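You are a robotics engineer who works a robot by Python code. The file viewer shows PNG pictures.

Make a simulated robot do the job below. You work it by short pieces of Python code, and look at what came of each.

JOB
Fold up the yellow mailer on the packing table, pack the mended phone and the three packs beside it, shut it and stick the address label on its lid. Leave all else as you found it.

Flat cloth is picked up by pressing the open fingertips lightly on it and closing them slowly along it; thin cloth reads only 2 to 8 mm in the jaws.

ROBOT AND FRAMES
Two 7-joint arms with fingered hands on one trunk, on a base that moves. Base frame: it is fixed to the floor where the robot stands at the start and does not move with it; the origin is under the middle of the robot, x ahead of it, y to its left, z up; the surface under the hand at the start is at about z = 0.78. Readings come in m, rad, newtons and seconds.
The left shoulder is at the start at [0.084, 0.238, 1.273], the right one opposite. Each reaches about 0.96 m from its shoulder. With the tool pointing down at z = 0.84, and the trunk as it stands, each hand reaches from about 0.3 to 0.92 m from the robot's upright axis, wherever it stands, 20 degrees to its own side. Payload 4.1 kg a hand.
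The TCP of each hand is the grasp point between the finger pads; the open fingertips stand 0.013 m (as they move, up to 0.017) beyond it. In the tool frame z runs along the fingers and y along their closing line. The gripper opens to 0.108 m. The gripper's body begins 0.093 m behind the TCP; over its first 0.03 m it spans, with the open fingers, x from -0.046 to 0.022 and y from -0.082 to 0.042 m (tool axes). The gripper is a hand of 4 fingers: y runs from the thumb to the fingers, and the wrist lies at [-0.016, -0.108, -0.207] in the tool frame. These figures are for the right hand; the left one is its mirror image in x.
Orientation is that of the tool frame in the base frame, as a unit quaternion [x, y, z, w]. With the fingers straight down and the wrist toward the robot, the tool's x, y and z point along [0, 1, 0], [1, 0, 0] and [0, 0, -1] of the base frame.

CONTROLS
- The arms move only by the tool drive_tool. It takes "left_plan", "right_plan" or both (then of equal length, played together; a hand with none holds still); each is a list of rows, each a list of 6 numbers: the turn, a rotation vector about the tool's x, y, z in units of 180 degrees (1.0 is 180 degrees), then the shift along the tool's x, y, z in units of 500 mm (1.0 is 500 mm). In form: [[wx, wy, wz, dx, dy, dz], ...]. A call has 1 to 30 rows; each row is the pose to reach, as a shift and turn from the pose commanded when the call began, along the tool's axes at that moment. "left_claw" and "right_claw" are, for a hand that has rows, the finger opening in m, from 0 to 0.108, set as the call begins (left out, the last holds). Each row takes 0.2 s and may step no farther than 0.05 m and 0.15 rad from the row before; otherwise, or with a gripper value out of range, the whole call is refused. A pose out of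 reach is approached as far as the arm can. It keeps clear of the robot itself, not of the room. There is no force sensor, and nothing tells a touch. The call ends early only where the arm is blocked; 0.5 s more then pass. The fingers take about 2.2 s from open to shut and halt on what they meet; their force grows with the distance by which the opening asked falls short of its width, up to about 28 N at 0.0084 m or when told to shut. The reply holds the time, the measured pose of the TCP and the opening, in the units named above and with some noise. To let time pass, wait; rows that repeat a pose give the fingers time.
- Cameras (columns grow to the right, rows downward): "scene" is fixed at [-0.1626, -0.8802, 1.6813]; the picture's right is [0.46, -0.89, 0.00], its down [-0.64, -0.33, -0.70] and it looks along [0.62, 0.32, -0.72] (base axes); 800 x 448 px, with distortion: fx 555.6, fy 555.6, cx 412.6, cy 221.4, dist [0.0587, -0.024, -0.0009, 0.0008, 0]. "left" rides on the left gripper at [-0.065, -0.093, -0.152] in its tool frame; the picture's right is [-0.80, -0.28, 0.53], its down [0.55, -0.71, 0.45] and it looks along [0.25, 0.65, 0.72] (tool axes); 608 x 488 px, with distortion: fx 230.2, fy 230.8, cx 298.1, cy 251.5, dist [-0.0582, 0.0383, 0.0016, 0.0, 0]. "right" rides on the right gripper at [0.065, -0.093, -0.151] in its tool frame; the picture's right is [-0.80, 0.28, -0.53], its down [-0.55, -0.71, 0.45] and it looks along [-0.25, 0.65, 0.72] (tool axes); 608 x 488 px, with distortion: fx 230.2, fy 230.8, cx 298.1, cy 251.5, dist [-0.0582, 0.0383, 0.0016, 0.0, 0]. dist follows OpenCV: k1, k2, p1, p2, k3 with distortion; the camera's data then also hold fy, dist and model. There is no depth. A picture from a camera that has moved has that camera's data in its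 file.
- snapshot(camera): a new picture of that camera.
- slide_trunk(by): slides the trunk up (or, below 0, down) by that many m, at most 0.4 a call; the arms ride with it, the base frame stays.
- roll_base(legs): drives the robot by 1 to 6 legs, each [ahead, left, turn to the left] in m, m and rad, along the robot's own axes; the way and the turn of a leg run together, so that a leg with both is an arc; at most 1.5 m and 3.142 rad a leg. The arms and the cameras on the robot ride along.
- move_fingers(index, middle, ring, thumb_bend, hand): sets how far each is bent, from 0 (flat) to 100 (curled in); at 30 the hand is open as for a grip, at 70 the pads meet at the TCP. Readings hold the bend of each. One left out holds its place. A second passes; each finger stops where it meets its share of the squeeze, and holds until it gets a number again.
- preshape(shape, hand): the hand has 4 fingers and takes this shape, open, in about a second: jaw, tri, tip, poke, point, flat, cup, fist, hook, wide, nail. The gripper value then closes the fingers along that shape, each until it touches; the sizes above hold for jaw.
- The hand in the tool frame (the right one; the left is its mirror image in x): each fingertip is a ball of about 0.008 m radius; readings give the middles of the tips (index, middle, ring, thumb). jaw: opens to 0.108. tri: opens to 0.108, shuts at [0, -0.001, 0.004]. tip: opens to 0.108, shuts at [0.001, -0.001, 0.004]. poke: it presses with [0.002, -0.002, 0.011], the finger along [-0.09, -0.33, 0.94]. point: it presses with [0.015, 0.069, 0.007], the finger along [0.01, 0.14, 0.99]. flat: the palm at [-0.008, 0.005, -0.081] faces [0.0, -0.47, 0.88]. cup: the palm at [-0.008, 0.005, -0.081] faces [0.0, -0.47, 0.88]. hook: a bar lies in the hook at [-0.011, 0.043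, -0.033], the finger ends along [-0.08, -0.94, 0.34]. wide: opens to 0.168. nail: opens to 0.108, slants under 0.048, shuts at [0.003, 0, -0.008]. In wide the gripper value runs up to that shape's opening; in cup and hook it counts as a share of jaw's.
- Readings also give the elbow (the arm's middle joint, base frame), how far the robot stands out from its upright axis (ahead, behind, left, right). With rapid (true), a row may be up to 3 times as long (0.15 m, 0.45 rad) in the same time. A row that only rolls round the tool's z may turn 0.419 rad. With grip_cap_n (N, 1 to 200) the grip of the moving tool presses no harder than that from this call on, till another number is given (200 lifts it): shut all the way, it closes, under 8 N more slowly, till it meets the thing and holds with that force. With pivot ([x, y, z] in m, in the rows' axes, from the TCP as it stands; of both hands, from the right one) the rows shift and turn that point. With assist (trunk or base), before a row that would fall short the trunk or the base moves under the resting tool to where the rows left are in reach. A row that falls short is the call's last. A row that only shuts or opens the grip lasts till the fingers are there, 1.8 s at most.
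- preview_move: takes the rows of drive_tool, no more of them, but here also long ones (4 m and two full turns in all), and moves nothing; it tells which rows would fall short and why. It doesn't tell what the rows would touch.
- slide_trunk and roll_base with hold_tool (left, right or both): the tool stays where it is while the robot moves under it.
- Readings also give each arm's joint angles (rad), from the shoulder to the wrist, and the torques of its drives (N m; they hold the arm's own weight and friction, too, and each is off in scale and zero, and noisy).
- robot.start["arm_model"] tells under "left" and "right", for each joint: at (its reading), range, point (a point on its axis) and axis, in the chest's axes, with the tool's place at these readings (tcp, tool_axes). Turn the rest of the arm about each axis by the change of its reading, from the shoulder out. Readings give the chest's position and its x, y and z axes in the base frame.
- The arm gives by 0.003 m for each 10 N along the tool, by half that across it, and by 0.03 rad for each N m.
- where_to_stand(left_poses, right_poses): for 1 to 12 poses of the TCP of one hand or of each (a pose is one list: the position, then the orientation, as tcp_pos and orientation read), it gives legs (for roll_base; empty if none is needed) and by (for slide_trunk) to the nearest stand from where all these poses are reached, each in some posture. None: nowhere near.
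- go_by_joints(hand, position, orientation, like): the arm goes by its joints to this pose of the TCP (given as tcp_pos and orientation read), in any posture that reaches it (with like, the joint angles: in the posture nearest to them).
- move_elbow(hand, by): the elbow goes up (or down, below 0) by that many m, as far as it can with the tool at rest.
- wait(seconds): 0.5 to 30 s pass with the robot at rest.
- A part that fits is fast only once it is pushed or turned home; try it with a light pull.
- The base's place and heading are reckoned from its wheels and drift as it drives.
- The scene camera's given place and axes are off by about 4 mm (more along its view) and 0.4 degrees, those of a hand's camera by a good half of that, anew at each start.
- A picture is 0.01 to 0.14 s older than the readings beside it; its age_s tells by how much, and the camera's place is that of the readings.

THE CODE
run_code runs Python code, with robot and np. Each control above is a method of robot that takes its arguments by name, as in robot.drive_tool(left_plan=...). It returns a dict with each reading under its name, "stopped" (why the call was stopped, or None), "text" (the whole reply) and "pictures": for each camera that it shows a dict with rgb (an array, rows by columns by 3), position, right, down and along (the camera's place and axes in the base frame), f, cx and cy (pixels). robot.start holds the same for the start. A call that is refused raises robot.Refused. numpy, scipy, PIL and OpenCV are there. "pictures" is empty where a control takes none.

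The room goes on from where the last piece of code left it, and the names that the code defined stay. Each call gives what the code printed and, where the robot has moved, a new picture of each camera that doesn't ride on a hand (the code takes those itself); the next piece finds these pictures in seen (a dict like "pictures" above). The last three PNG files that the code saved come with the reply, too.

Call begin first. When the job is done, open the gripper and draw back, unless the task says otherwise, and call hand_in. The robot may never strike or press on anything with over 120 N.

Request:
begin()

```text
The code runs in /workdir/runs/start0.
time_s: 0.0
left_tcp_pos: [0.4864, -0.0361, 0.9437]
left_orientation: [0.706, 0.708, 0.0, -0.001]
left_opening: 0.1078
left_shape: jaw
left_bend: [30.0, 30.0, 30.0, 30.0]
left_fingertips: [[-0.0087, 0.0617, 0.0037], [0.01, 0.0606, 0.0047], [0.0288, 0.0622, -0.0004], [0.0074, -0.0611, 0.002]]
left_joint angles: [0.686, 0.243, -1.121, 2.162, 0.101, -2.004, 1.36]
left_joint torques: [16.73, -1.35, 6.92, 4.99, -1.54, 0.23, -0.03]
left_elbow: [0.3335, 0.2725, 0.9852]
right_tcp_pos: [0.4342, -0.5171, 1.0081]
right_orientation: [0.707, 0.707, -0.001, -0.001]
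right_opening: 0.1077
right_shape: jaw
right_bend: [30.0, 30.0, 30.0, 30.0]
right_fingertips: [[0.009, 0.0611, 0.0039], [-0.0111, 0.0623, 0.0044], [-0.028, 0.0626, 0.0004], [-0.0071, -0.0608, 0.0021]]
right_joint angles: [0.124, 2.126, -0.981, 2.199, -0.017, -0.175, 1.916]
right_joint torques: [5.7, 17.77, 4.91, -0.85, -0.51, -0.42, 0.39]
right_elbow: [0.0792, -0.5809, 1.4474]
trunk travel left (down, up): [-0.775, 0.165]
robot x, y, heading: [-0.0002, -0.0009, 0.003]
stands out: [0.568, 0.289, 0.348, 0.653]
chest position: [0.0029, -0.0021, 1.2679]
chest axes: [[1.0, 0.0, -0.0026], [0.0, 1.0, 0.0021], [0.0026, -0.0021, 1.0]]
at 0 s; pictures: scene
```

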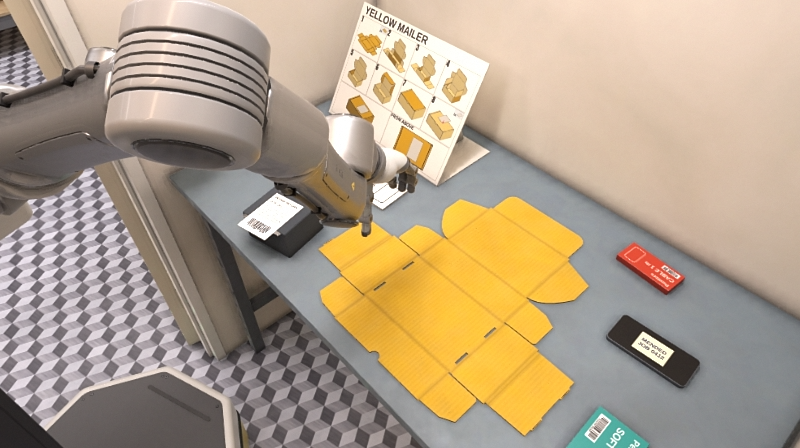

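```python
from PIL import Image
import cv2, json
print(robot.start.keys())
print(robot.start['arm_model'])
for c in ['scene','left','right']:
    r=robot.snapshot(camera=c)
    p=r['pictures'][c]
    print({k:v for k,v in p.items() if k!='rgb'})
    im=Image.fromarray(p['rgb'])
    im=im.resize((im.width*2,im.height*2),Image.LANCZOS)
    im.save(f'{c}.png')
```

```text
dict_keys(['stopped', 'text', 'time_s', 'left_tcp_pos', 'left_orientation', 'left_opening', 'left_shape', 'left_bend', 'left_fingertips', 'left_joint angles', 'left_joint torques', 'left_elbow', 'right_tcp_pos', 'right_orientation', 'right_opening', 'right_shape', 'right_bend', 'right_fingertips', 'right_joint angles', 'right_joint torques', 'right_elbow', 'trunk travel left (down, up)', 'robot x, y, heading', 'stands out', 'chest position', 'chest axes', 'pictures', 'arm_model'])
{'left': {'at': [0.68557, 0.24208, -1.12137, 2.16159, 0.10193, -2.00364, 1.35909], 'range': [[-1.15192, 2.96706], [-0.40143, 2.56563], [-2.56563, 2.56563], [0.03491, 2.51327], [-2.86234, 2.86234], [-2.00713, 2.00713], [-3.00197, 3.00197]], 'point': [[0.0667, 0.1683, 0.0001], [0.0804, 0.2405, 0.0047], [0.1532, 0.2602, -0.0819], [0.3327, 0.2761, -0.2828], [0.344, 0.1703, -0.2541], [0.372, -0.0149, -0.1142], [0.4052, -0.015, -0.158]], 'axis': [[0.0008, -0.956, -0.2935], [0.7725, -0.1858, 0.6072], [-0.634, -0.1716, 0.7541], [-0.7114, -0.253, -0.6557], [0.1013, 0.8863, -0.4519], [-0.7784, -0.2123, -0.5907], [-0.6049, 0.0019, 0.7963]], 'slides': [False, False, False, False, False, False, False], 'tcp': [0.481, -0.0316, -0.3207], 'tool_axes': [[-0.0006, 1.0, -0.0029], [1.0, 0.0006, 0.0038], [0.0038, -0.0029, -1.0]]}, 'right': {'at': [0.12462, 2.12616, -0.98018, 2.19842, -0.0178, -0.17523, 1.91707], 'range': [[-1.15192, 2.96706], [-0.40143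, 2.56563], [-2.56563, 2.56563], [0.03491, 2.51327], [-2.86234, 2.86234], [-2.00713, 2.00713], [-3.00197, 3.00197]], 'point': [[0.0667, -0.163, 0.0008], [0.0694, -0.2365, 0.0011], [0.0656, -0.3341, 0.0617], [0.0774, -0.5748, 0.1831], [0.1467, -0.5872, 0.0982], [0.3187, -0.5288, -0.049], [0.352, -0.529, -0.0927]], 'axis': [[-0.0008, -0.9547, 0.2975], [-0.9919, -0.037, -0.1214], [-0.0328, -0.8492, 0.5271], [0.7557, 0.3241, 0.5692], [0.5487, 0.1612, -0.8203], [0.7492, 0.3407, 0.5681], [0.605, -0.0028, -0.7962]], 'slides': [False, False, False, False, False, False, False], 'tcp': [0.4278, -0.5133, -0.2555], 'tool_axes': [[0.0006, 1.0, -0.003], [1.0, -0.0006, 0.004], [0.004, -0.003, -1.0]]}}
{'position': array([-0.1626, -0.8802,  1.6813]), 'right': array([ 0.4595, -0.8882,  0.    ]), 'down': array([-0.6365, -0.3293, -0.6975]), 'along': array([ 0.6195,  0.3205, -0.7166]), 'f': 555.6, 'cx': 412.6, 'cy': 221.4, 'fy': 555.6, 'dist': array([ 0.0587, -0.024 , -0.0009,  0.0008,  0.    ]), 'model': 'radial', 'age_s': 0.048}
{'position': array([ 0.3932, -0.1012,  1.0954]), 'right': array([-0.2824, -0.7982, -0.5322]), 'down': array([-0.7071,  0.5481, -0.4469]), 'along': array([ 0.6483,  0.2501, -0.7191]), 'f': 230.2, 'cx': 298.1, 'cy': 251.5, 'fy': 230.8, 'dist': array([-0.0582,  0.0383,  0.0016,  0.    ,  0.    ]), 'model': 'radial', 'age_s': 0.034}
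{'position': array([ 0.3391, -0.4544,  1.1583]), 'right': array([ 0.2833, -0.7986,  0.5311]), 'down': array([-0.7066, -0.5482, -0.4476]), 'along': array([ 0.6485, -0.2484, -0.7195]), 'f': 230.2, 'cx': 298.1, 'cy': 251.5, 'fy': 230.8, 'dist': array([-0.0582,  0.0383,  0.0016,  0.    ,  0.    ]), 'model': 'radial', 'age_s': 0.043}
at 0 s; pictures: scene.png, left.png, right.png
```

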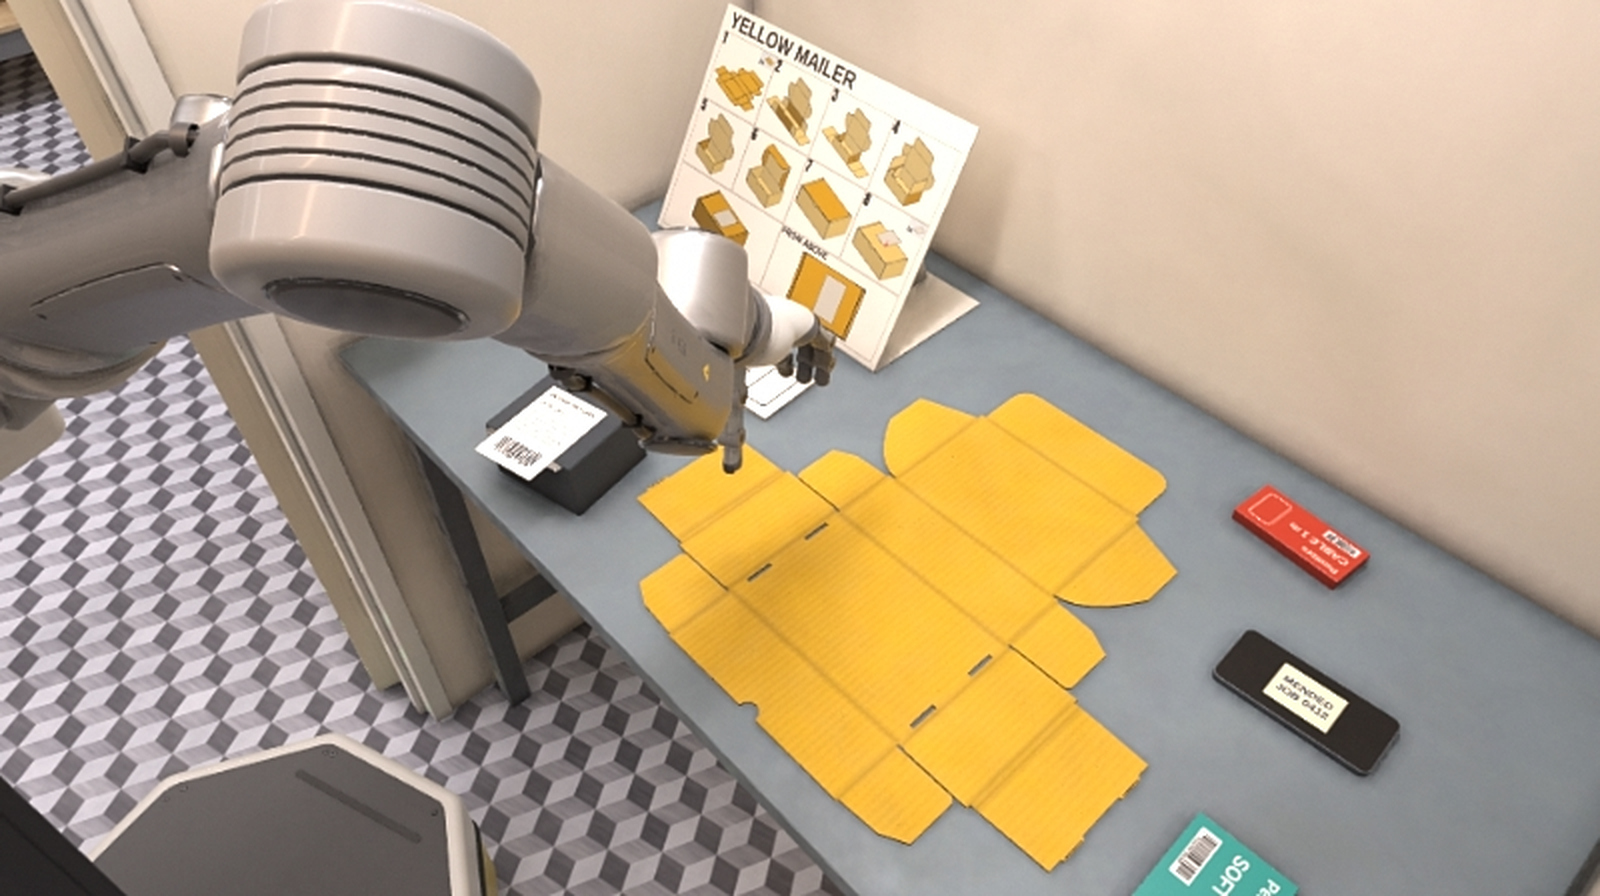

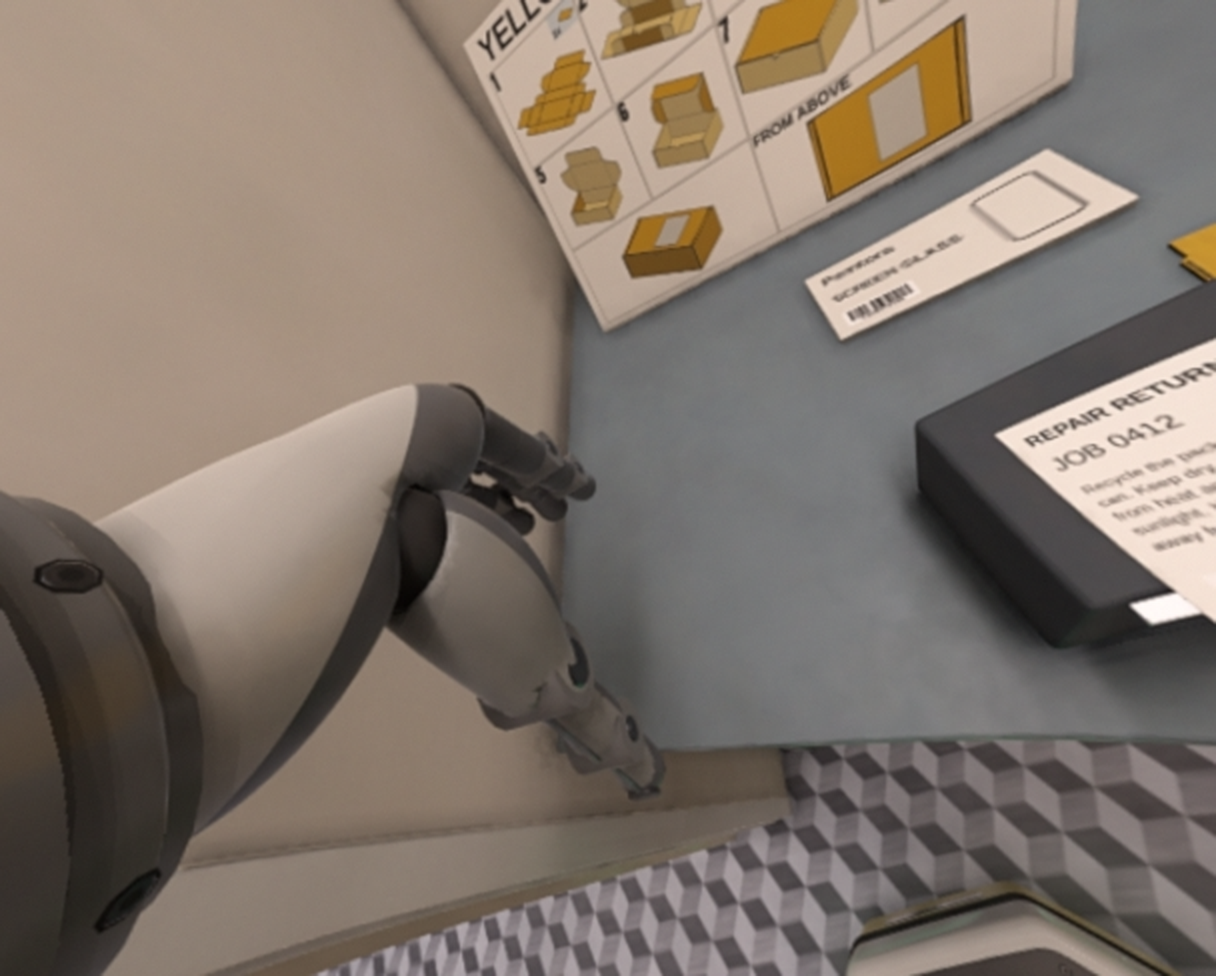

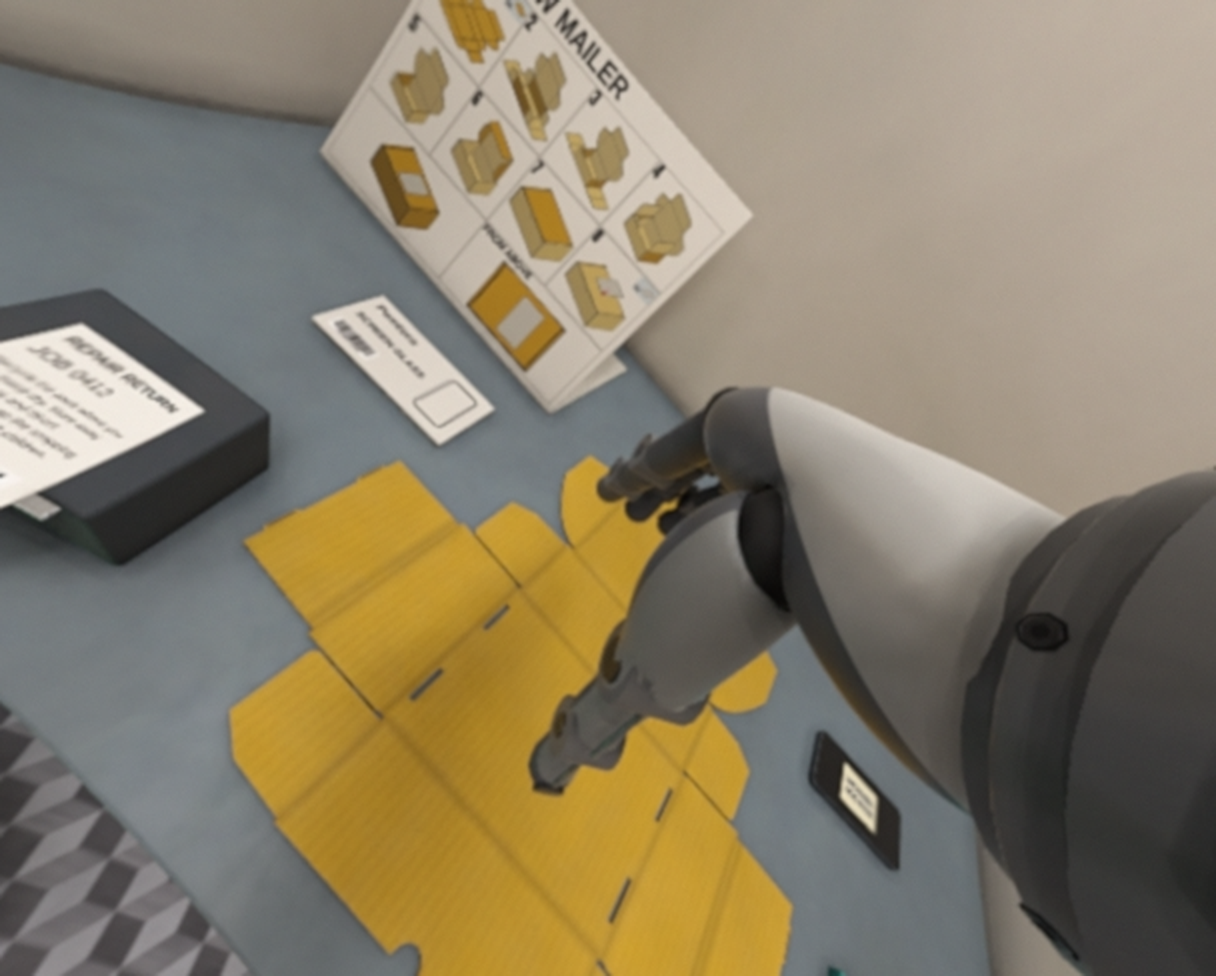

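```python
import time
lib = r'''
import numpy as np, cv2
from PIL import Image, ImageDraw
from scipy.spatial.transform import Rotation as Rot, Slerp
np.set_printoptions(precision=4, suppress=True, linewidth=160)
def Kof(p): return np.array([[p['f'],0,p['cx']],[0,p.get('fy',p['f']),p['cy']],[0,0,1.]])
def Rof(p): return np.array([p['right'],p['down'],p['along']],float)
def ray(p,uv):
    uv=np.array(uv,float).reshape(-1,1,2)
    n=cv2.undistortPointsIter(uv,Kof(p),np.array(p['dist'],float),None,None,(3,50,1e-9)).reshape(-1,2)
    d=np.c_[n,np.ones(len(n))]@Rof(p)
    return d/np.linalg.norm(d,axis=1,keepdims=True)
def onz(p,uv,z=0.78):
    d=ray(p,uv); o=np.array(p['position'])
    t=(z-o[2])/d[:,2]
    return o+d*t[:,None]
def onplane(p,uv,p0,n):
    d=ray(p,uv); o=np.array(p['position']); n=np.array(n,float)
    t=((np.array(p0)-o)@n)/(d@n)
    return o+d*t[:,None]
def proj(p,P):
    P=np.array(P,float).reshape(-1,3)
    c=(P-np.array(p['position']))@Rof(p).T
    uv,_=cv2.projectPoints(c,np.zeros(3),np.zeros(3),Kof(p),np.array(p['dist'],float))
    return uv.reshape(-1,2)
def tri(obs):
    A=np.zeros((3,3));b=np.zeros(3);L=[]
    for p,uv in obs:
        d=ray(p,uv)[0];o=np.array(p['position']);M=np.eye(3)-np.outer(d,d);A+=M;b+=M@o;L.append((M,o))
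    X=np.linalg.solve(A,b)
    return X,[float(np.linalg.norm(M@(X-o))) for M,o in L]
def ortho(p,x0,x1,y0,y1,z=0.78,res=0.001,grid=0.05):
    # up = +x, left = +y
    xs=np.arange(x1,x0,-res); ys=np.arange(y1,y0,-res)
    X,Y=np.meshgrid(xs,ys,indexing='ij')
    P=np.c_[X.ravel(),Y.ravel(),np.full(X.size,z)]
    c=(P-np.array(p['position']))@Rof(p).T
    bad=(c[:,2]<0.02)|(np.hypot(c[:,0],c[:,1])>2.0*c[:,2])
    a=c[:,0]/np.maximum(c[:,2],1e-3); b=c[:,1]/np.maximum(c[:,2],1e-3)
    k1,k2,p1,p2,k3=p['dist']; r2=a*a+b*b; f=1+k1*r2+k2*r2*r2+k3*r2**3
    u=p['f']*(a*f+2*p1*a*b+p2*(r2+2*a*a))+p['cx']; v=p['fy']*(b*f+p1*(r2+2*b*b)+2*p2*a*b)+p['cy']
    u[bad]=-10; v[bad]=-10
    im=cv2.remap(p['rgb'],u.reshape(X.shape).astype(np.float32),v.reshape(X.shape).astype(np.float32),cv2.INTER_CUBIC)
    im=np.ascontiguousarray(im)
    if grid:
        ov=im.copy()
        for x in np.arange(np.ceil(x0/grid)*grid,x1,grid):
            r=int(round((x1-x)/res)); cv2.line(ov,(0,r),(im.shape[1],r),(0,0,255),1); cv2.putText(im,'%.2f'%x,(2,r-2),0,0.4,(255,0,0),1);cv2.putText(ov,'%.2f'%x,(2,r-2),0,0.4,(255,0,0),1)
        for y in np.arange(np.ceil(y0/grid)*grid,y1,grid):
            cc=int(round((y1-y)/res)); cv2.line(ov,(cc,0),(cc,im.shape[0]),(0,0,255),1); cv2.putText(im,'%.2f'%y,(cc+2,12),0,0.4,(255,0,0),1);cv2.putText(ov,'%.2f'%y,(cc+2,12),0,0.4,(255,0,0),1)
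        im=cv2.addWeighted(im,0.75,ov,0.25,0)
    return im
def save(im,name,s=1,box=None):
    if isinstance(im,dict): im=im['rgb']
    I=Image.fromarray(im)
    if box is not None: I=I.crop(box)
    if s!=1: I=I.resize((int(I.width*s),int(I.height*s)),Image.LANCZOS)
    I.save(name if name.endswith('.png') else name+'.png')
'''
open('lib1.py','w').write(lib); exec(lib)
def snap(c): return robot.snapshot(camera=c)['pictures'][c]
S0=snap('scene'); L0=snap('left'); R0=snap('right')
save(ortho(S0,0.25,1.05,-1.1,0.2,res=0.001),'o1')
save(ortho(R0,0.25,1.05,-1.1,0.2,res=0.001),'o2')
save(S0,'card',5,(320,0,500,190))
```

```text
at 0 s; pictures: o1.png, o2.png, card.png
```

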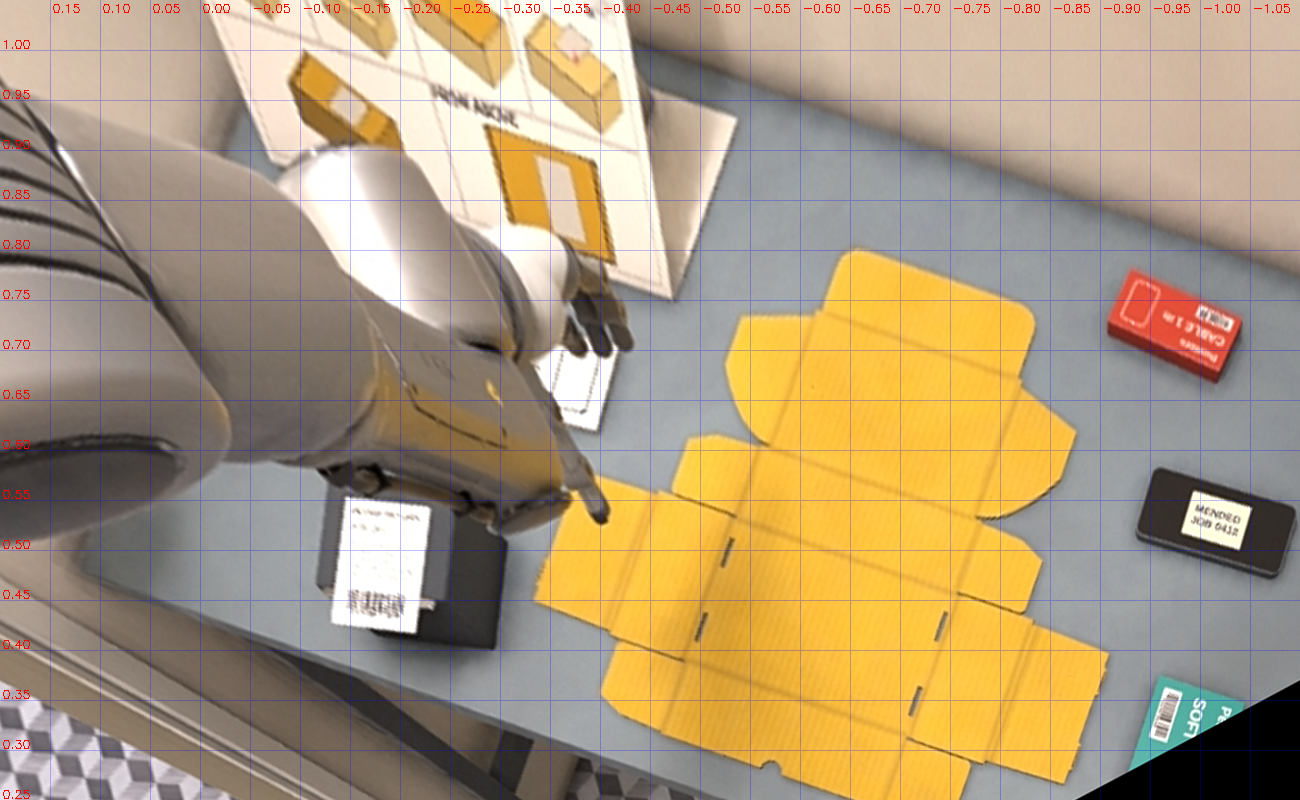

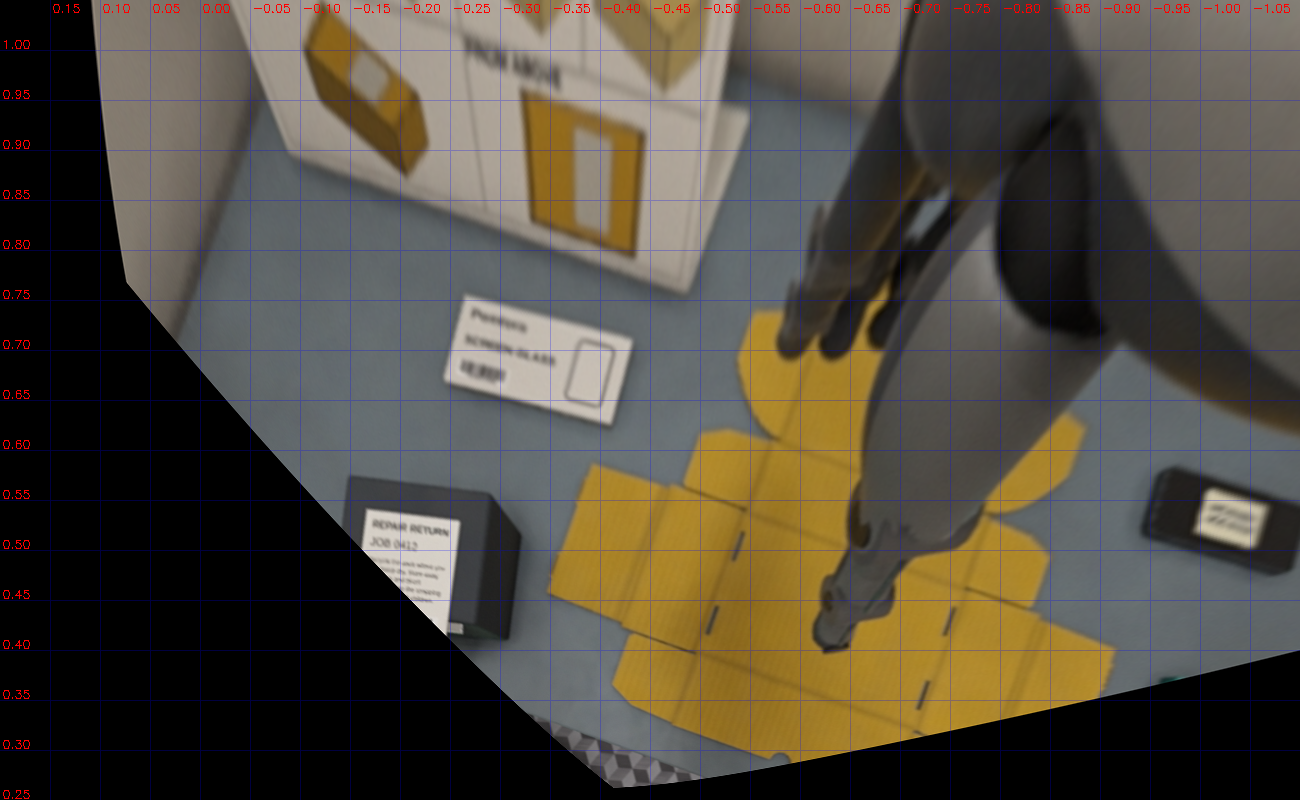

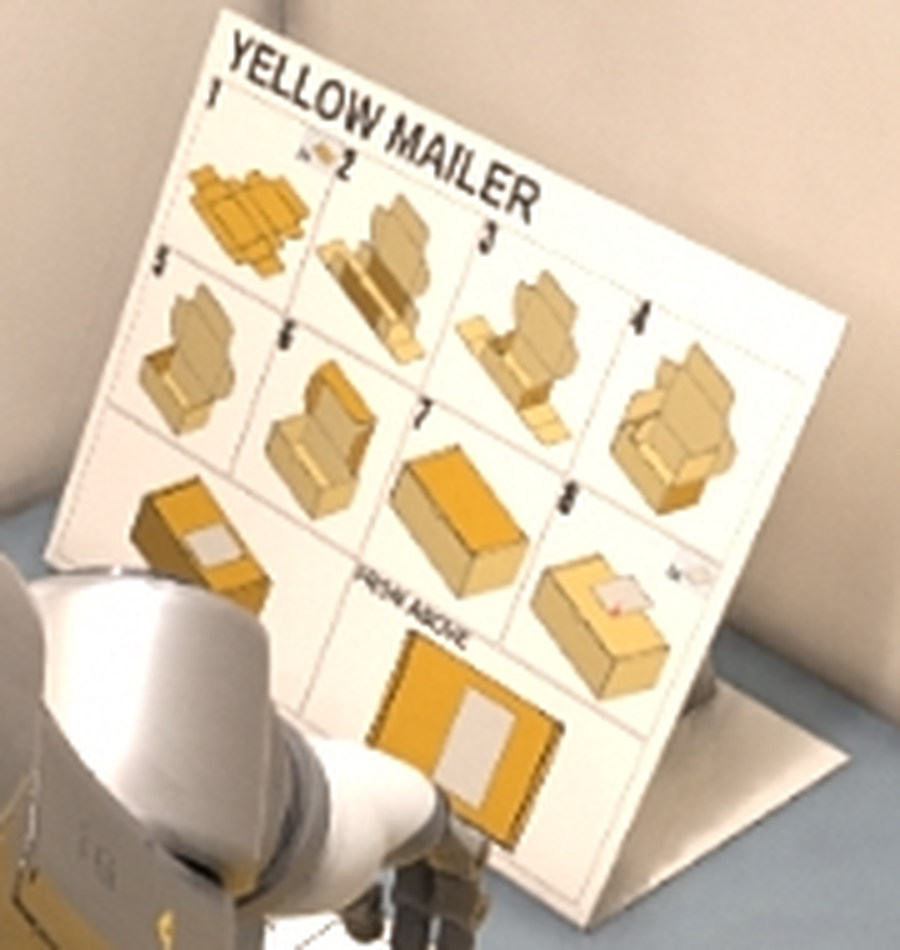

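```python
lib2 = r'''
LAST={}
CMD={}
def upd(r,sync=()):
    global LAST
    LAST=r
    for h in sync: CMD[h]=meas(h)
    return r
def meas(h,r=None):
    r=r or LAST
    return (np.array(r[h+'_tcp_pos'],float),Rot.from_quat(r[h+'_orientation']))
def unit(v):
    v=np.array(v,float); return v/np.linalg.norm(v)
def Rzy(z,y):
    z=unit(z); y=np.array(y,float); y=unit(y-z*(y@z)); x=np.cross(y,z)
    return Rot.from_matrix(np.c_[x,y,z])
def interp(a,b,ds=0.03,dr=0.12,n=None):
    d=np.linalg.norm(b[0]-a[0]); rv=(a[1].inv()*b[1]).as_rotvec(); ang=np.linalg.norm(rv)
    if n is None: n=max(1,int(np.ceil(max(d/ds,ang/dr)-1e-9)))
    return [(a[0]+(b[0]-a[0])*k/n, a[1]*Rot.from_rotvec(rv*k/n)) for k in range(1,n+1)]
def nsteps(a,b,ds,dr):
    d=np.linalg.norm(b[0]-a[0]); ang=(a[1].inv()*b[1]).magnitude()
    return max(1,int(np.ceil(max(d/ds,ang/dr)-1e-9)))
def rows(c,poses):
    return [list(map(float,np.r_[(c[1].inv()*R).as_rotvec()/np.pi, c[1].inv().apply(p-c[0])/0.5])) for p,R in poses]
def norm_wp(w):
    if w is None: return None
    if isinstance(w,tuple): w=[w]
    return [(np.array(p,float),R) for p,R in w]
def move(left=None,right=None,ds=0.03,dr=0.12,lc=None,rc=None,hold=0,quiet=False,**kw):
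    W={h:w for h,w in (('left',norm_wp(left)),('right',norm_wp(right))) if w is not None}
    n=max(len(w) for w in W.values())
    for h in W:
        W[h]=W[h]+[W[h][-1]]*(n-len(W[h]))
    P={h:[] for h in W}; cur={h:CMD[h] for h in W}
    for i in range(n):
        k=max(nsteps(cur[h],W[h][i],ds,dr) for h in W)
        for h in W:
            P[h]+=interp(cur[h],W[h][i],n=k); cur[h]=W[h][i]
    for h in W: P[h]+=[P[h][-1]]*hold
    N=len(next(iter(P.values())))
    first=True
    for s in range(0,N,30):
        a=dict(kw)
        for h in W: a[h+'_plan']=rows(CMD[h],P[h][s:s+30])
        if first:
            if lc is not None: a['left_claw']=lc
            if rc is not None: a['right_claw']=rc
        first=False
        r=robot.drive_tool(**a); upd(r)
        if r['stopped']:
            print('STOPPED:',r['stopped'])
            for h in W: CMD[h]=meas(h)
            if not quiet: st()
            return False
        for h in W: CMD[h]=P[h][s:s+30][-1]
    if not quiet:
        for h in W:
            m=meas(h); print(h,'err mm',np.round((m[0]-CMD[h][0])*1000,1),'rot',np.round((m[1]*CMD[h][1].inv()).as_rotvec(),3),'open',LAST[h+'_opening'])
    return True
def st():
    for h in ('left','right'):
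        m=meas(h); print(h,m[0],'z',m[1].as_matrix()[:,2],'y',m[1].as_matrix()[:,1],'open',LAST[h+'_opening'],'q',LAST[h+'_joint angles'],'elb',LAST[h+'_elbow'])
    print('base',LAST['robot x, y, heading'],'chest',LAST['chest position'],'t',LAST['time_s'])
def preview(left=None,right=None):
    a={}
    for h,w in (('left',norm_wp(left)),('right',norm_wp(right))):
        if w is not None: a[h+'_plan']=rows(CMD[h],w)
    r=robot.preview_move(**a); print(r['text']); return r
def snap(c):
    return robot.snapshot(camera=c)['pictures'][c]
CAMP={'left':np.array([-0.065,-0.093,-0.152]),'right':np.array([0.065,-0.093,-0.151])}
CAMR={'left':np.array([[-0.80,-0.28,0.53],[0.55,-0.71,0.45],[0.25,0.65,0.72]]),'right':np.array([[-0.80,0.28,-0.53],[-0.55,-0.71,0.45],[-0.25,0.65,0.72]])}
'''
open('lib2.py','w').write(lib2); exec(lib2)
r=upd(robot.wait(seconds=0.5),('left','right')); st()
print(r['text'])
# card corners
for nm,uv in [('bl',None)]: pass
print(onz(R0,[(161,76),(276,204)]), tri([(S0,(437,185)),(R0,(276,204))]), tri([(S0,(489.5,63.5)),(R0,(376,107))]))
```

```text
left [ 0.4869 -0.0363  0.9439] z [-0.0028  0.0028 -1.    ] y [ 1.      0.0028 -0.0028] open 0.1078 q [0.686, 0.241, -1.121, 2.161, 0.105, -2.004, 1.358] elb [0.3366, 0.2733, 0.9841]
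right [ 0.434  -0.5167  1.0077] z [-0.0028  0.     -1.    ] y [ 1.      0.     -0.0028] open 0.1077 q [0.12, 2.126, -0.977, 2.199, -0.016, -0.175, 1.916] elb [0.0822, -0.5771, 1.4485]
base [-0.0002, -0.0009, 0.003] chest [0.003, -0.0021, 1.2679] t 0.5
time_s: 0.5
left_tcp_pos: [0.4869, -0.0363, 0.9439]
left_orientation: [0.706, 0.708, 0.0, -0.002]
left_opening: 0.1078
left_shape: jaw
left_bend: [30.0, 30.0, 30.0, 30.0]
left_fingertips: [[-0.0087, 0.0617, 0.0037], [0.01, 0.0606, 0.0047], [0.0288, 0.0622, -0.0004], [0.0074, -0.0611, 0.002]]
left_joint angles: [0.686, 0.241, -1.121, 2.161, 0.105, -2.004, 1.358]
left_joint torques: [17.05, -1.66, 6.96, 5.3, -1.52, 0.21, -0.02]
left_elbow: [0.3366, 0.2733, 0.9841]
right_tcp_pos: [0.434, -0.5167, 1.0077]
right_orientation: [0.707, 0.707, -0.001, -0.001]
right_opening: 0.1077
right_shape: jaw
right_bend: [30.0, 30.0, 30.0, 30.0]
right_fingertips: [[0.009, 0.0611, 0.0039], [-0.0111, 0.0623, 0.0044], [-0.028, 0.0626, 0.0004], [-0.0071, -0.0608, 0.0021]]
right_joint angles: [0.12, 2.126, -0.977, 2.199, -0.016, -0.175, 1.916]
right_joint torques: [6.31, 17.79, 4.69, -1.4, -0.54, -0.34, 0.44]
right_elbow: [0.0822, -0.5771, 1.4485]
trunk travel left (down, up): [-0.775, 0.165]
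robot x, y, heading: [-0.0002, -0.0009, 0.003]
stands out: [0.568, 0.289, 0.348, 0.653]
chest position: [0.003, -0.0021, 1.2679]
chest axes: [[1.0, 0.0, -0.0027], [0.0, 1.0, 0.0021], [0.0027, -0.0021, 1.0]]
[[ 0.8987 -0.0916  0.78  ]
 [ 0.7671 -0.4869  0.78  ]] (array([ 0.728 , -0.4846,  0.8096]), [0.003773507785368542, 0.0037735077853686344]) (array([ 0.8802, -0.53  ,  1.0493]), [0.003996679723808837, 0.003996679723808505])
at 1 s; pictures: scene
```

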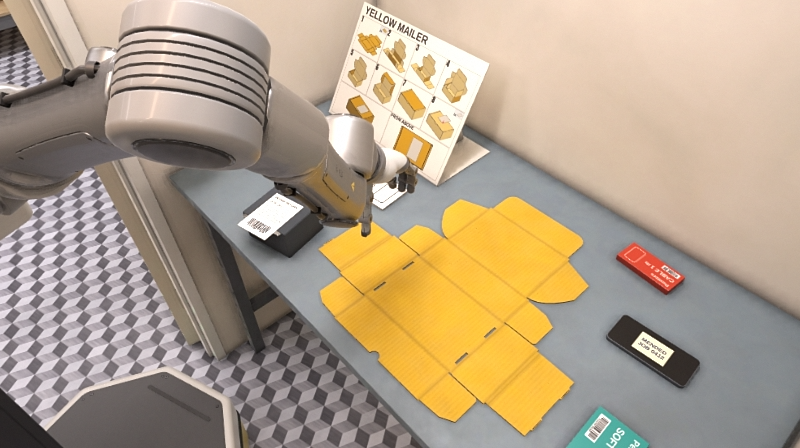

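```python
Rdown=Rzy([0,0,-1],[1,0,0])
def yaw(a): return Rot.from_euler('z',a,degrees=True)
def roty(a): return Rot.from_euler('y',a,degrees=True)
def rotx(a): return Rot.from_euler('x',a,degrees=True)
lp=([0.55,-0.05,1.08], yaw(-45)*roty(-15)*Rdown)
rp=([0.40,-0.52,1.12], yaw(-60)*Rdown)
preview(left=lp,right=rp)
```

```text
right hand would fall short: row 1 (row 1: joint 2, 4 at its end (1 is at the shoulder); short by 0.018 m and 0.157 rad; another posture of the arm reaches the last pose; with assist the robot looks for a place from which the rows are in reach)
left fingertips at the last pose, as now bent (base frame): [[0.584, -0.097, 1.093], [0.597, -0.083, 1.093], [0.61, -0.071, 1.097], [0.512, -0.002, 1.063]]
right fingertips at the last pose, as now bent (base frame): [[0.435, -0.568, 1.117], [0.419, -0.579, 1.117], [0.404, -0.588, 1.121], [0.361, -0.471, 1.119]]
at 1 s; pictures: scene
```

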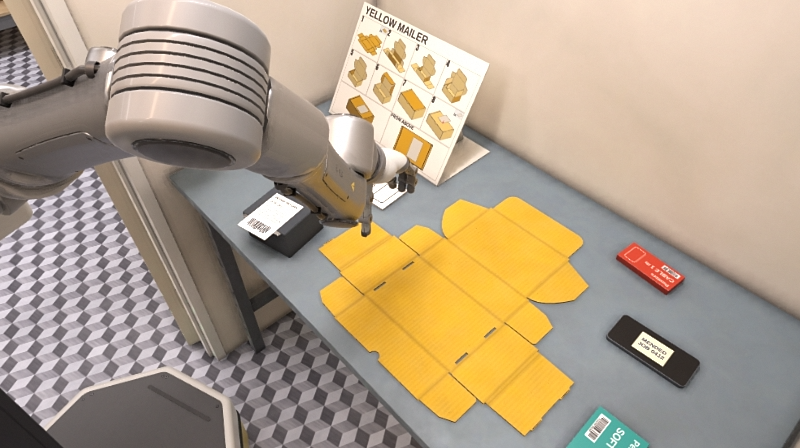

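```python
lib3 = r'''
from scipy.optimize import least_squares
AM=robot.start['arm_model']
def rodr(a,t):
    K=np.array([[0,-a[2],a[1]],[a[2],0,-a[0]],[-a[1],a[0],0]])
    return np.eye(3)+np.sin(t)*K+(1-np.cos(t))*K@K
AMn={h:dict(at=np.array(AM[h]['at']),pt=np.array(AM[h]['point']),ax=np.array([unit(a) for a in AM[h]['axis']]),tcp=np.array(AM[h]['tcp']),R=Rot.from_matrix(np.array(AM[h]['tool_axes']).T).as_matrix(),rg=np.array(AM[h]['range'])) for h in AM}
def chest():
    return np.array(LAST['chest position']),np.array(LAST['chest axes']).T
def fk(h,q,ch=None,full=False):
    m=AMn[h]; c0,CR=ch or chest()
    R=CR.copy(); t=c0.copy(); pts=[]; axs=[]
    for i in range(7):
        pts.append(R@m['pt'][i]+t); axs.append(R@m['ax'][i])
        Ri=rodr(m['ax'][i],q[i]-m['at'][i]); ti=m['pt'][i]-Ri@m['pt'][i]
        t=R@ti+t; R=R@Ri
    p=R@m['tcp']+t; RR=R@m['R']
    if full: return p,RR,np.array(pts),np.array(axs)
    return p,RR
def ik(h,pose,q0,ch=None,it=60,margin=0.03):
    m=AMn[h]; q=np.array(q0,float); lo=m['rg'][:,0]+margin; hi=m['rg'][:,1]-margin
    q=np.clip(q,lo,hi); Rt=pose[1].as_matrix(); pt=np.array(pose[0],float)
    for k in range(it):
        p,R,pts,axs=fk(h,q,ch,True)
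        e=np.r_[pt-p,0.3*cv2.Rodrigues(Rt@R.T)[0].ravel()]
        if np.linalg.norm(e)<2e-4: break
        J=np.r_[np.cross(axs,p-pts).T,0.3*axs.T]
        act=np.ones(7,bool)
        for _ in range(3):
            Ja=J*act
            dq=Ja.T@np.linalg.solve(Ja@Ja.T+1e-4*np.eye(6),e)
            bad=((q<=lo+1e-9)&(dq<0))|((q>=hi-1e-9)&(dq>0))
            if not bad.any(): break
            act&=~bad
        s=np.abs(dq).max()
        if s>0.4: dq*=0.4/s
        q=np.clip(q+dq,lo,hi)
    return q,np.linalg.norm(e)
def qmargin(h,q):
    rg=AMn[h]['rg']; return np.minimum(q-rg[:,0],rg[:,1]-q)
def iks(h,pose,n=40,ch=None,show=True,seed=0):
    rng=np.random.default_rng(seed); rg=AMn[h]['rg']; out=[]
    for k in range(n):
        q,e=ik(h,pose,rng.uniform(rg[:,0],rg[:,1]),ch)
        if e<1e-3 and all(np.abs(q-o).max()>0.25 for o in out): out.append(q)
    out.sort(key=lambda q:-qmargin(h,q).min())
    if show:
        for q in out[:show if show is not True else 12]:
            _,_,pts,_=fk(h,q,ch,True); print(np.round(q,2),'marg %.2f'%qmargin(h,q).min(),'elb',np.round(pts[3],2))
    return out
def Q(h): return np.array(LAST[h+'_joint angles'])
def gj(h,pose,like=None):
    a=dict(hand=h,position=list(map(float,pose[0])),orientation=list(map(float,pose[1].as_quat())))
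    if like is not None: a['like']=list(map(float,like))
    r=robot.go_by_joints(**a); upd(r,(h,))
    if r['stopped']: print('STOPPED',r['stopped'])
    return r
Rdown=Rzy([0,0,-1],[1,0,0])
def yaw(a): return Rot.from_euler('z',a,degrees=True)
def roty(a): return Rot.from_euler('y',a,degrees=True)
def rotx(a): return Rot.from_euler('x',a,degrees=True)
'''
open('lib3.py','w').write(lib3); exec(lib3)
for h in ('left','right'): print(fk(h,Q(h)))
for h,s in (('right',-1),):
    for p,yw in (([0.45,-0.3,1.05],0),([0.6,-0.15,0.85],0),([0.6,-0.15,0.85],60),([0.6,-0.15,0.85],90),([0.40,-0.52,1.12],-60)):
        print(h,p,yw); iks(h,(p,yaw(yw)*Rdown))
```

```text
(array([ 0.4827, -0.0336,  0.9456]), array([[ 0.0016,  1.    , -0.0016],
       [ 1.    , -0.0016, -0.0002],
       [-0.0002, -0.0016, -1.    ]]))
(array([ 0.4295, -0.5145,  1.0095]), array([[ 0.0004,  1.    , -0.001 ],
       [ 1.    , -0.0004,  0.0001],
       [ 0.0001, -0.001 , -1.    ]]))
right [0.45, -0.3, 1.05] 0
[ 0.44  1.42 -0.28  2.38 -2.09  1.39 -2.15] marg 0.13 elb [ 0.18 -0.61  1.23]
[ 1.96 -0.35  2.11  2.41 -0.95 -1.53 -1.72] marg 0.05 elb [0.39 0.   1.34]
[-0.64  2.52  0.42  2.33 -2.21  0.57 -1.38] marg 0.05 elb [ 0.22 -0.47  1.53]
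[ 0.29  0.74  0.26  2.4  -2.32  1.98 -2.67] marg 0.03 elb [ 0.2  -0.5   1.01]
[ 2.28  0.04  2.54  2.39 -0.98 -1.12 -2.09] marg 0.03 elb [ 0.39 -0.08  1.49]
right [0.6, -0.15, 0.85] 0
[ 0.48  0.58 -0.86  1.95  0.19 -1.43  1.07] marg 0.56 elb [ 0.27 -0.41  0.99]
[ 0.69  0.77 -1.17  1.98  0.29 -1.32  1.37] marg 0.53 elb [ 0.32 -0.46  1.06]
[ 1.03  0.88 -1.3   1.81 -2.53  1.15 -1.79] marg 0.33 elb [ 0.38 -0.46  1.17]
[ 1.53  0.79 -2.29  1.98  0.29 -0.9   2.31] marg 0.28 elb [ 0.44 -0.39  1.3 ]
[ 0.77  0.81 -0.94  1.82 -2.62  1.27 -2.05] marg 0.25 elb [ 0.34 -0.46  1.1 ]
[ 0.26 -0.31 -0.02  1.83 -0.33 -1.43  0.01] marg 0.09 elb [ 0.19 -0.12  0.92]
[ 0.45  0.53 -0.44  1.84 -2.82  1.44 -2.49] marg 0.04 elb [ 0.27 -0.41  0.98]
[ 1.7   0.67 -2.53  1.96  0.21 -0.8   2.59] marg 0.04 elb [ 0.46 -0.34  1.35]
right [0.6, -0.15, 0.85] 60
[ 0.59  0.78 -0.81  1.88  1.03 -1.02 -0.11] marg 0.64 elb [ 0.29 -0.47  1.05]
[ 0.45  0.49 -0.25  1.51 -2.13  1.32  2.42] marg 0.58 elb [ 0.27 -0.4   0.98]
[ 0.39  0.37 -0.33  1.84  0.82 -1.45 -0.42] marg 0.55 elb [ 0.25 -0.36  0.95]
[ 0.64  0.79 -0.74  1.49 -1.82  0.96  2.6 ] marg 0.41 elb [ 0.31 -0.47  1.07]
[ 1.41  0.94 -2.16  1.69 -0.1   0.01  1.6 ] marg 0.40 elb [ 0.41 -0.45  1.28]
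[ 0.93  0.95 -1.27  1.5  -1.53  0.61  2.65] marg 0.36 elb [ 0.35 -0.49  1.16]
[ 0.39  0.01  0.    1.8   0.55 -1.72 -0.73] marg 0.29 elb [ 0.25 -0.23  0.92]
[ 1.7   0.72 -2.34  1.58 -2.54 -0.12 -1.91] marg 0.23 elb [ 0.45 -0.35  1.36]
[ 0.44 -0.13  0.49  1.61 -2.78  1.78  1.89] marg 0.08 elb [ 0.25 -0.19  0.93]
[ 1.7   0.74 -2.3   1.77  2.81  0.08 -0.99] marg 0.06 elb [ 0.45 -0.36  1.36]
[ 1.78  0.64 -2.52  1.85  2.27  0.29 -0.36] marg 0.05 elb [ 0.46 -0.32  1.38]
[ 1.76 -0.26  2.53  1.51 -0.99 -1.3  -2.23] marg 0.03 elb [ 0.42 -0.04  1.27]
right [0.6, -0.15, 0.85] 90
[ 0.93  0.85 -1.23  1.29 -1.17  0.92  1.86] marg 1.08 elb [ 0.37 -0.46  1.14]
[ 1.08  0.89 -1.52  1.31 -0.93  0.77  1.76] marg 1.05 elb [ 0.38 -0.46  1.18]
[ 0.7   0.69 -0.71  1.26 -1.58  1.23  1.92] marg 0.77 elb [ 0.34 -0.43  1.06]
[ 1.36  0.9  -1.77  1.66  2.16 -0.52 -1.01] marg 0.70 elb [ 0.42 -0.44  1.27]
[ 0.61  0.62 -0.59  1.68  1.34 -1.36 -0.82] marg 0.65 elb [ 0.32 -0.42  1.03]
[ 0.59  0.52 -0.37  1.26 -1.86  1.46  1.89] marg 0.54 elb [ 0.32 -0.39  1.01]
[ 1.42  0.86 -2.17  1.45 -0.14  0.49  1.27] marg 0.40 elb [ 0.42 -0.43  1.28]
[ 0.51  0.33 -0.24  1.65  1.07 -1.69 -0.95] marg 0.32 elb [ 0.29 -0.34  0.97]
[ 0.53  0.12  0.24  1.33 -2.44  1.86  1.66] marg 0.14 elb [ 0.3  -0.27  0.96]
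[ 1.65 -0.31  2.46  1.67  2.01  1.59  0.34] marg 0.09 elb [ 0.42 -0.04  1.23]
[ 1.74  0.56 -2.5   1.37 -2.65 -0.58 -2.1 ] marg 0.07 elb [ 0.46 -0.3   1.35]
[ 1.7  -0.19  2.52  1.27 -1.27 -1.45 -2.46] marg 0.05 elb [ 0.44 -0.07  1.26]
right [0.4, -0.52, 1.12] -60
[ 0.66  2.11 -0.74  2.21 -1.86  1.27 -1.48] marg 0.30 elb [ 0.06 -0.58  1.45]
[ 1.69 -0.03  1.69  2.23 -1.22 -1.3  -0.88] marg 0.28 elb [ 0.46 -0.13  1.3 ]
[ 1.52  2.06 -1.52  2.23 -1.95  1.42 -1.54] marg 0.28 elb [ 0.05 -0.6   1.4 ]
[ 2.42  0.45  2.35  2.21 -1.22 -0.39 -1.4 ] marg 0.21 elb [ 0.35 -0.22  1.58]
[ 2.64  0.74  2.38  2.31 -0.48 -0.25 -2.4 ] marg 0.19 elb [ 0.26 -0.32  1.63]
[ 2.59  0.67  2.39  2.26 -0.78 -0.24 -2.03] marg 0.18 elb [ 0.29 -0.29  1.63]
[-0.13  1.43  0.54  2.2  -2.14  1.93 -1.8 ] marg 0.08 elb [ 0.07 -0.62  1.23]
[-0.05  2.51 -0.38  2.17 -1.7   0.77 -1.34] marg 0.05 elb [ 0.11 -0.47  1.57]
[ 1.03  0.05  1.01  2.25 -0.98 -1.96 -0.5 ] marg 0.05 elb [ 0.42 -0.22  1.09]
[ 2.8   0.96  2.44  2.45  0.32 -0.44  2.97] marg 0.03 elb [ 0.2  -0.39  1.64]
at 1 s; pictures: none, as the robot has not moved
```

```python
lp=([0.60,-0.16,1.06], yaw(-35)*roty(-20)*Rdown)
rp=([0.44,-0.58,1.10], yaw(-35)*Rdown)
preview(left=lp,right=rp)
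move(left=[([0.5,-0.04,1.05],yaw(-15)*Rdown),lp],right=[([0.44,-0.54,1.08],yaw(-15)*Rdown),rp])
L1=snap('left');R1=snap('right'); save(L1,'l',2); save(R1,'r',2); st()
```

```text
every row is in reach
left fingertips at the last pose, as now bent (base frame): [[0.64, -0.199, 1.079], [0.651, -0.184, 1.079], [0.661, -0.169, 1.083], [0.555, -0.12, 1.039]]
right fingertips at the last pose, as now bent (base frame): [[0.492, -0.608, 1.097], [0.482, -0.624, 1.097], [0.472, -0.638, 1.101], [0.383, -0.551, 1.099]]
STOPPED: stopped in row 3 (left hand): the arm was blocked; the commanded pose is now the measured one
left [ 0.4845 -0.0359  0.9671] z [-0.0155  0.002  -0.9999] y [ 0.9969 -0.0777 -0.0156] open 0.1078 q [0.737, 0.26, -1.089, 2.204, 0.199, -2.011, 1.321] elb [0.3553, 0.2775, 1.0002]
right [ 0.4364 -0.5238  1.0284] z [-0.0081  0.0088 -0.9999] y [ 0.9969 -0.0777 -0.0088] open 0.1077 q [0.073, 2.189, -0.915, 2.21, 0.077, -0.178, 1.939] elb [0.0858, -0.5657, 1.4717]
base [0.0002, -0.001, 0.006] chest [0.003, -0.0014, 1.2685] t 1.5
left [ 0.4845 -0.0359  0.9671] z [-0.0155  0.002  -0.9999] y [ 0.9969 -0.0777 -0.0156] open 0.1078 q [0.737, 0.26, -1.089, 2.204, 0.199, -2.011, 1.321] elb [0.3553, 0.2775, 1.0002]
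right [ 0.4364 -0.5238  1.0284] z [-0.0081  0.0088 -0.9999] y [ 0.9969 -0.0777 -0.0088] open 0.1077 q [0.073, 2.189, -0.915, 2.21, 0.077, -0.178, 1.939] elb [0.0858, -0.5657, 1.4717]
base [0.0002, -0.001, 0.006] chest [0.003, -0.0014, 1.2685] t 1.5
at 2 s; pictures: scene, l.png, r.png
```

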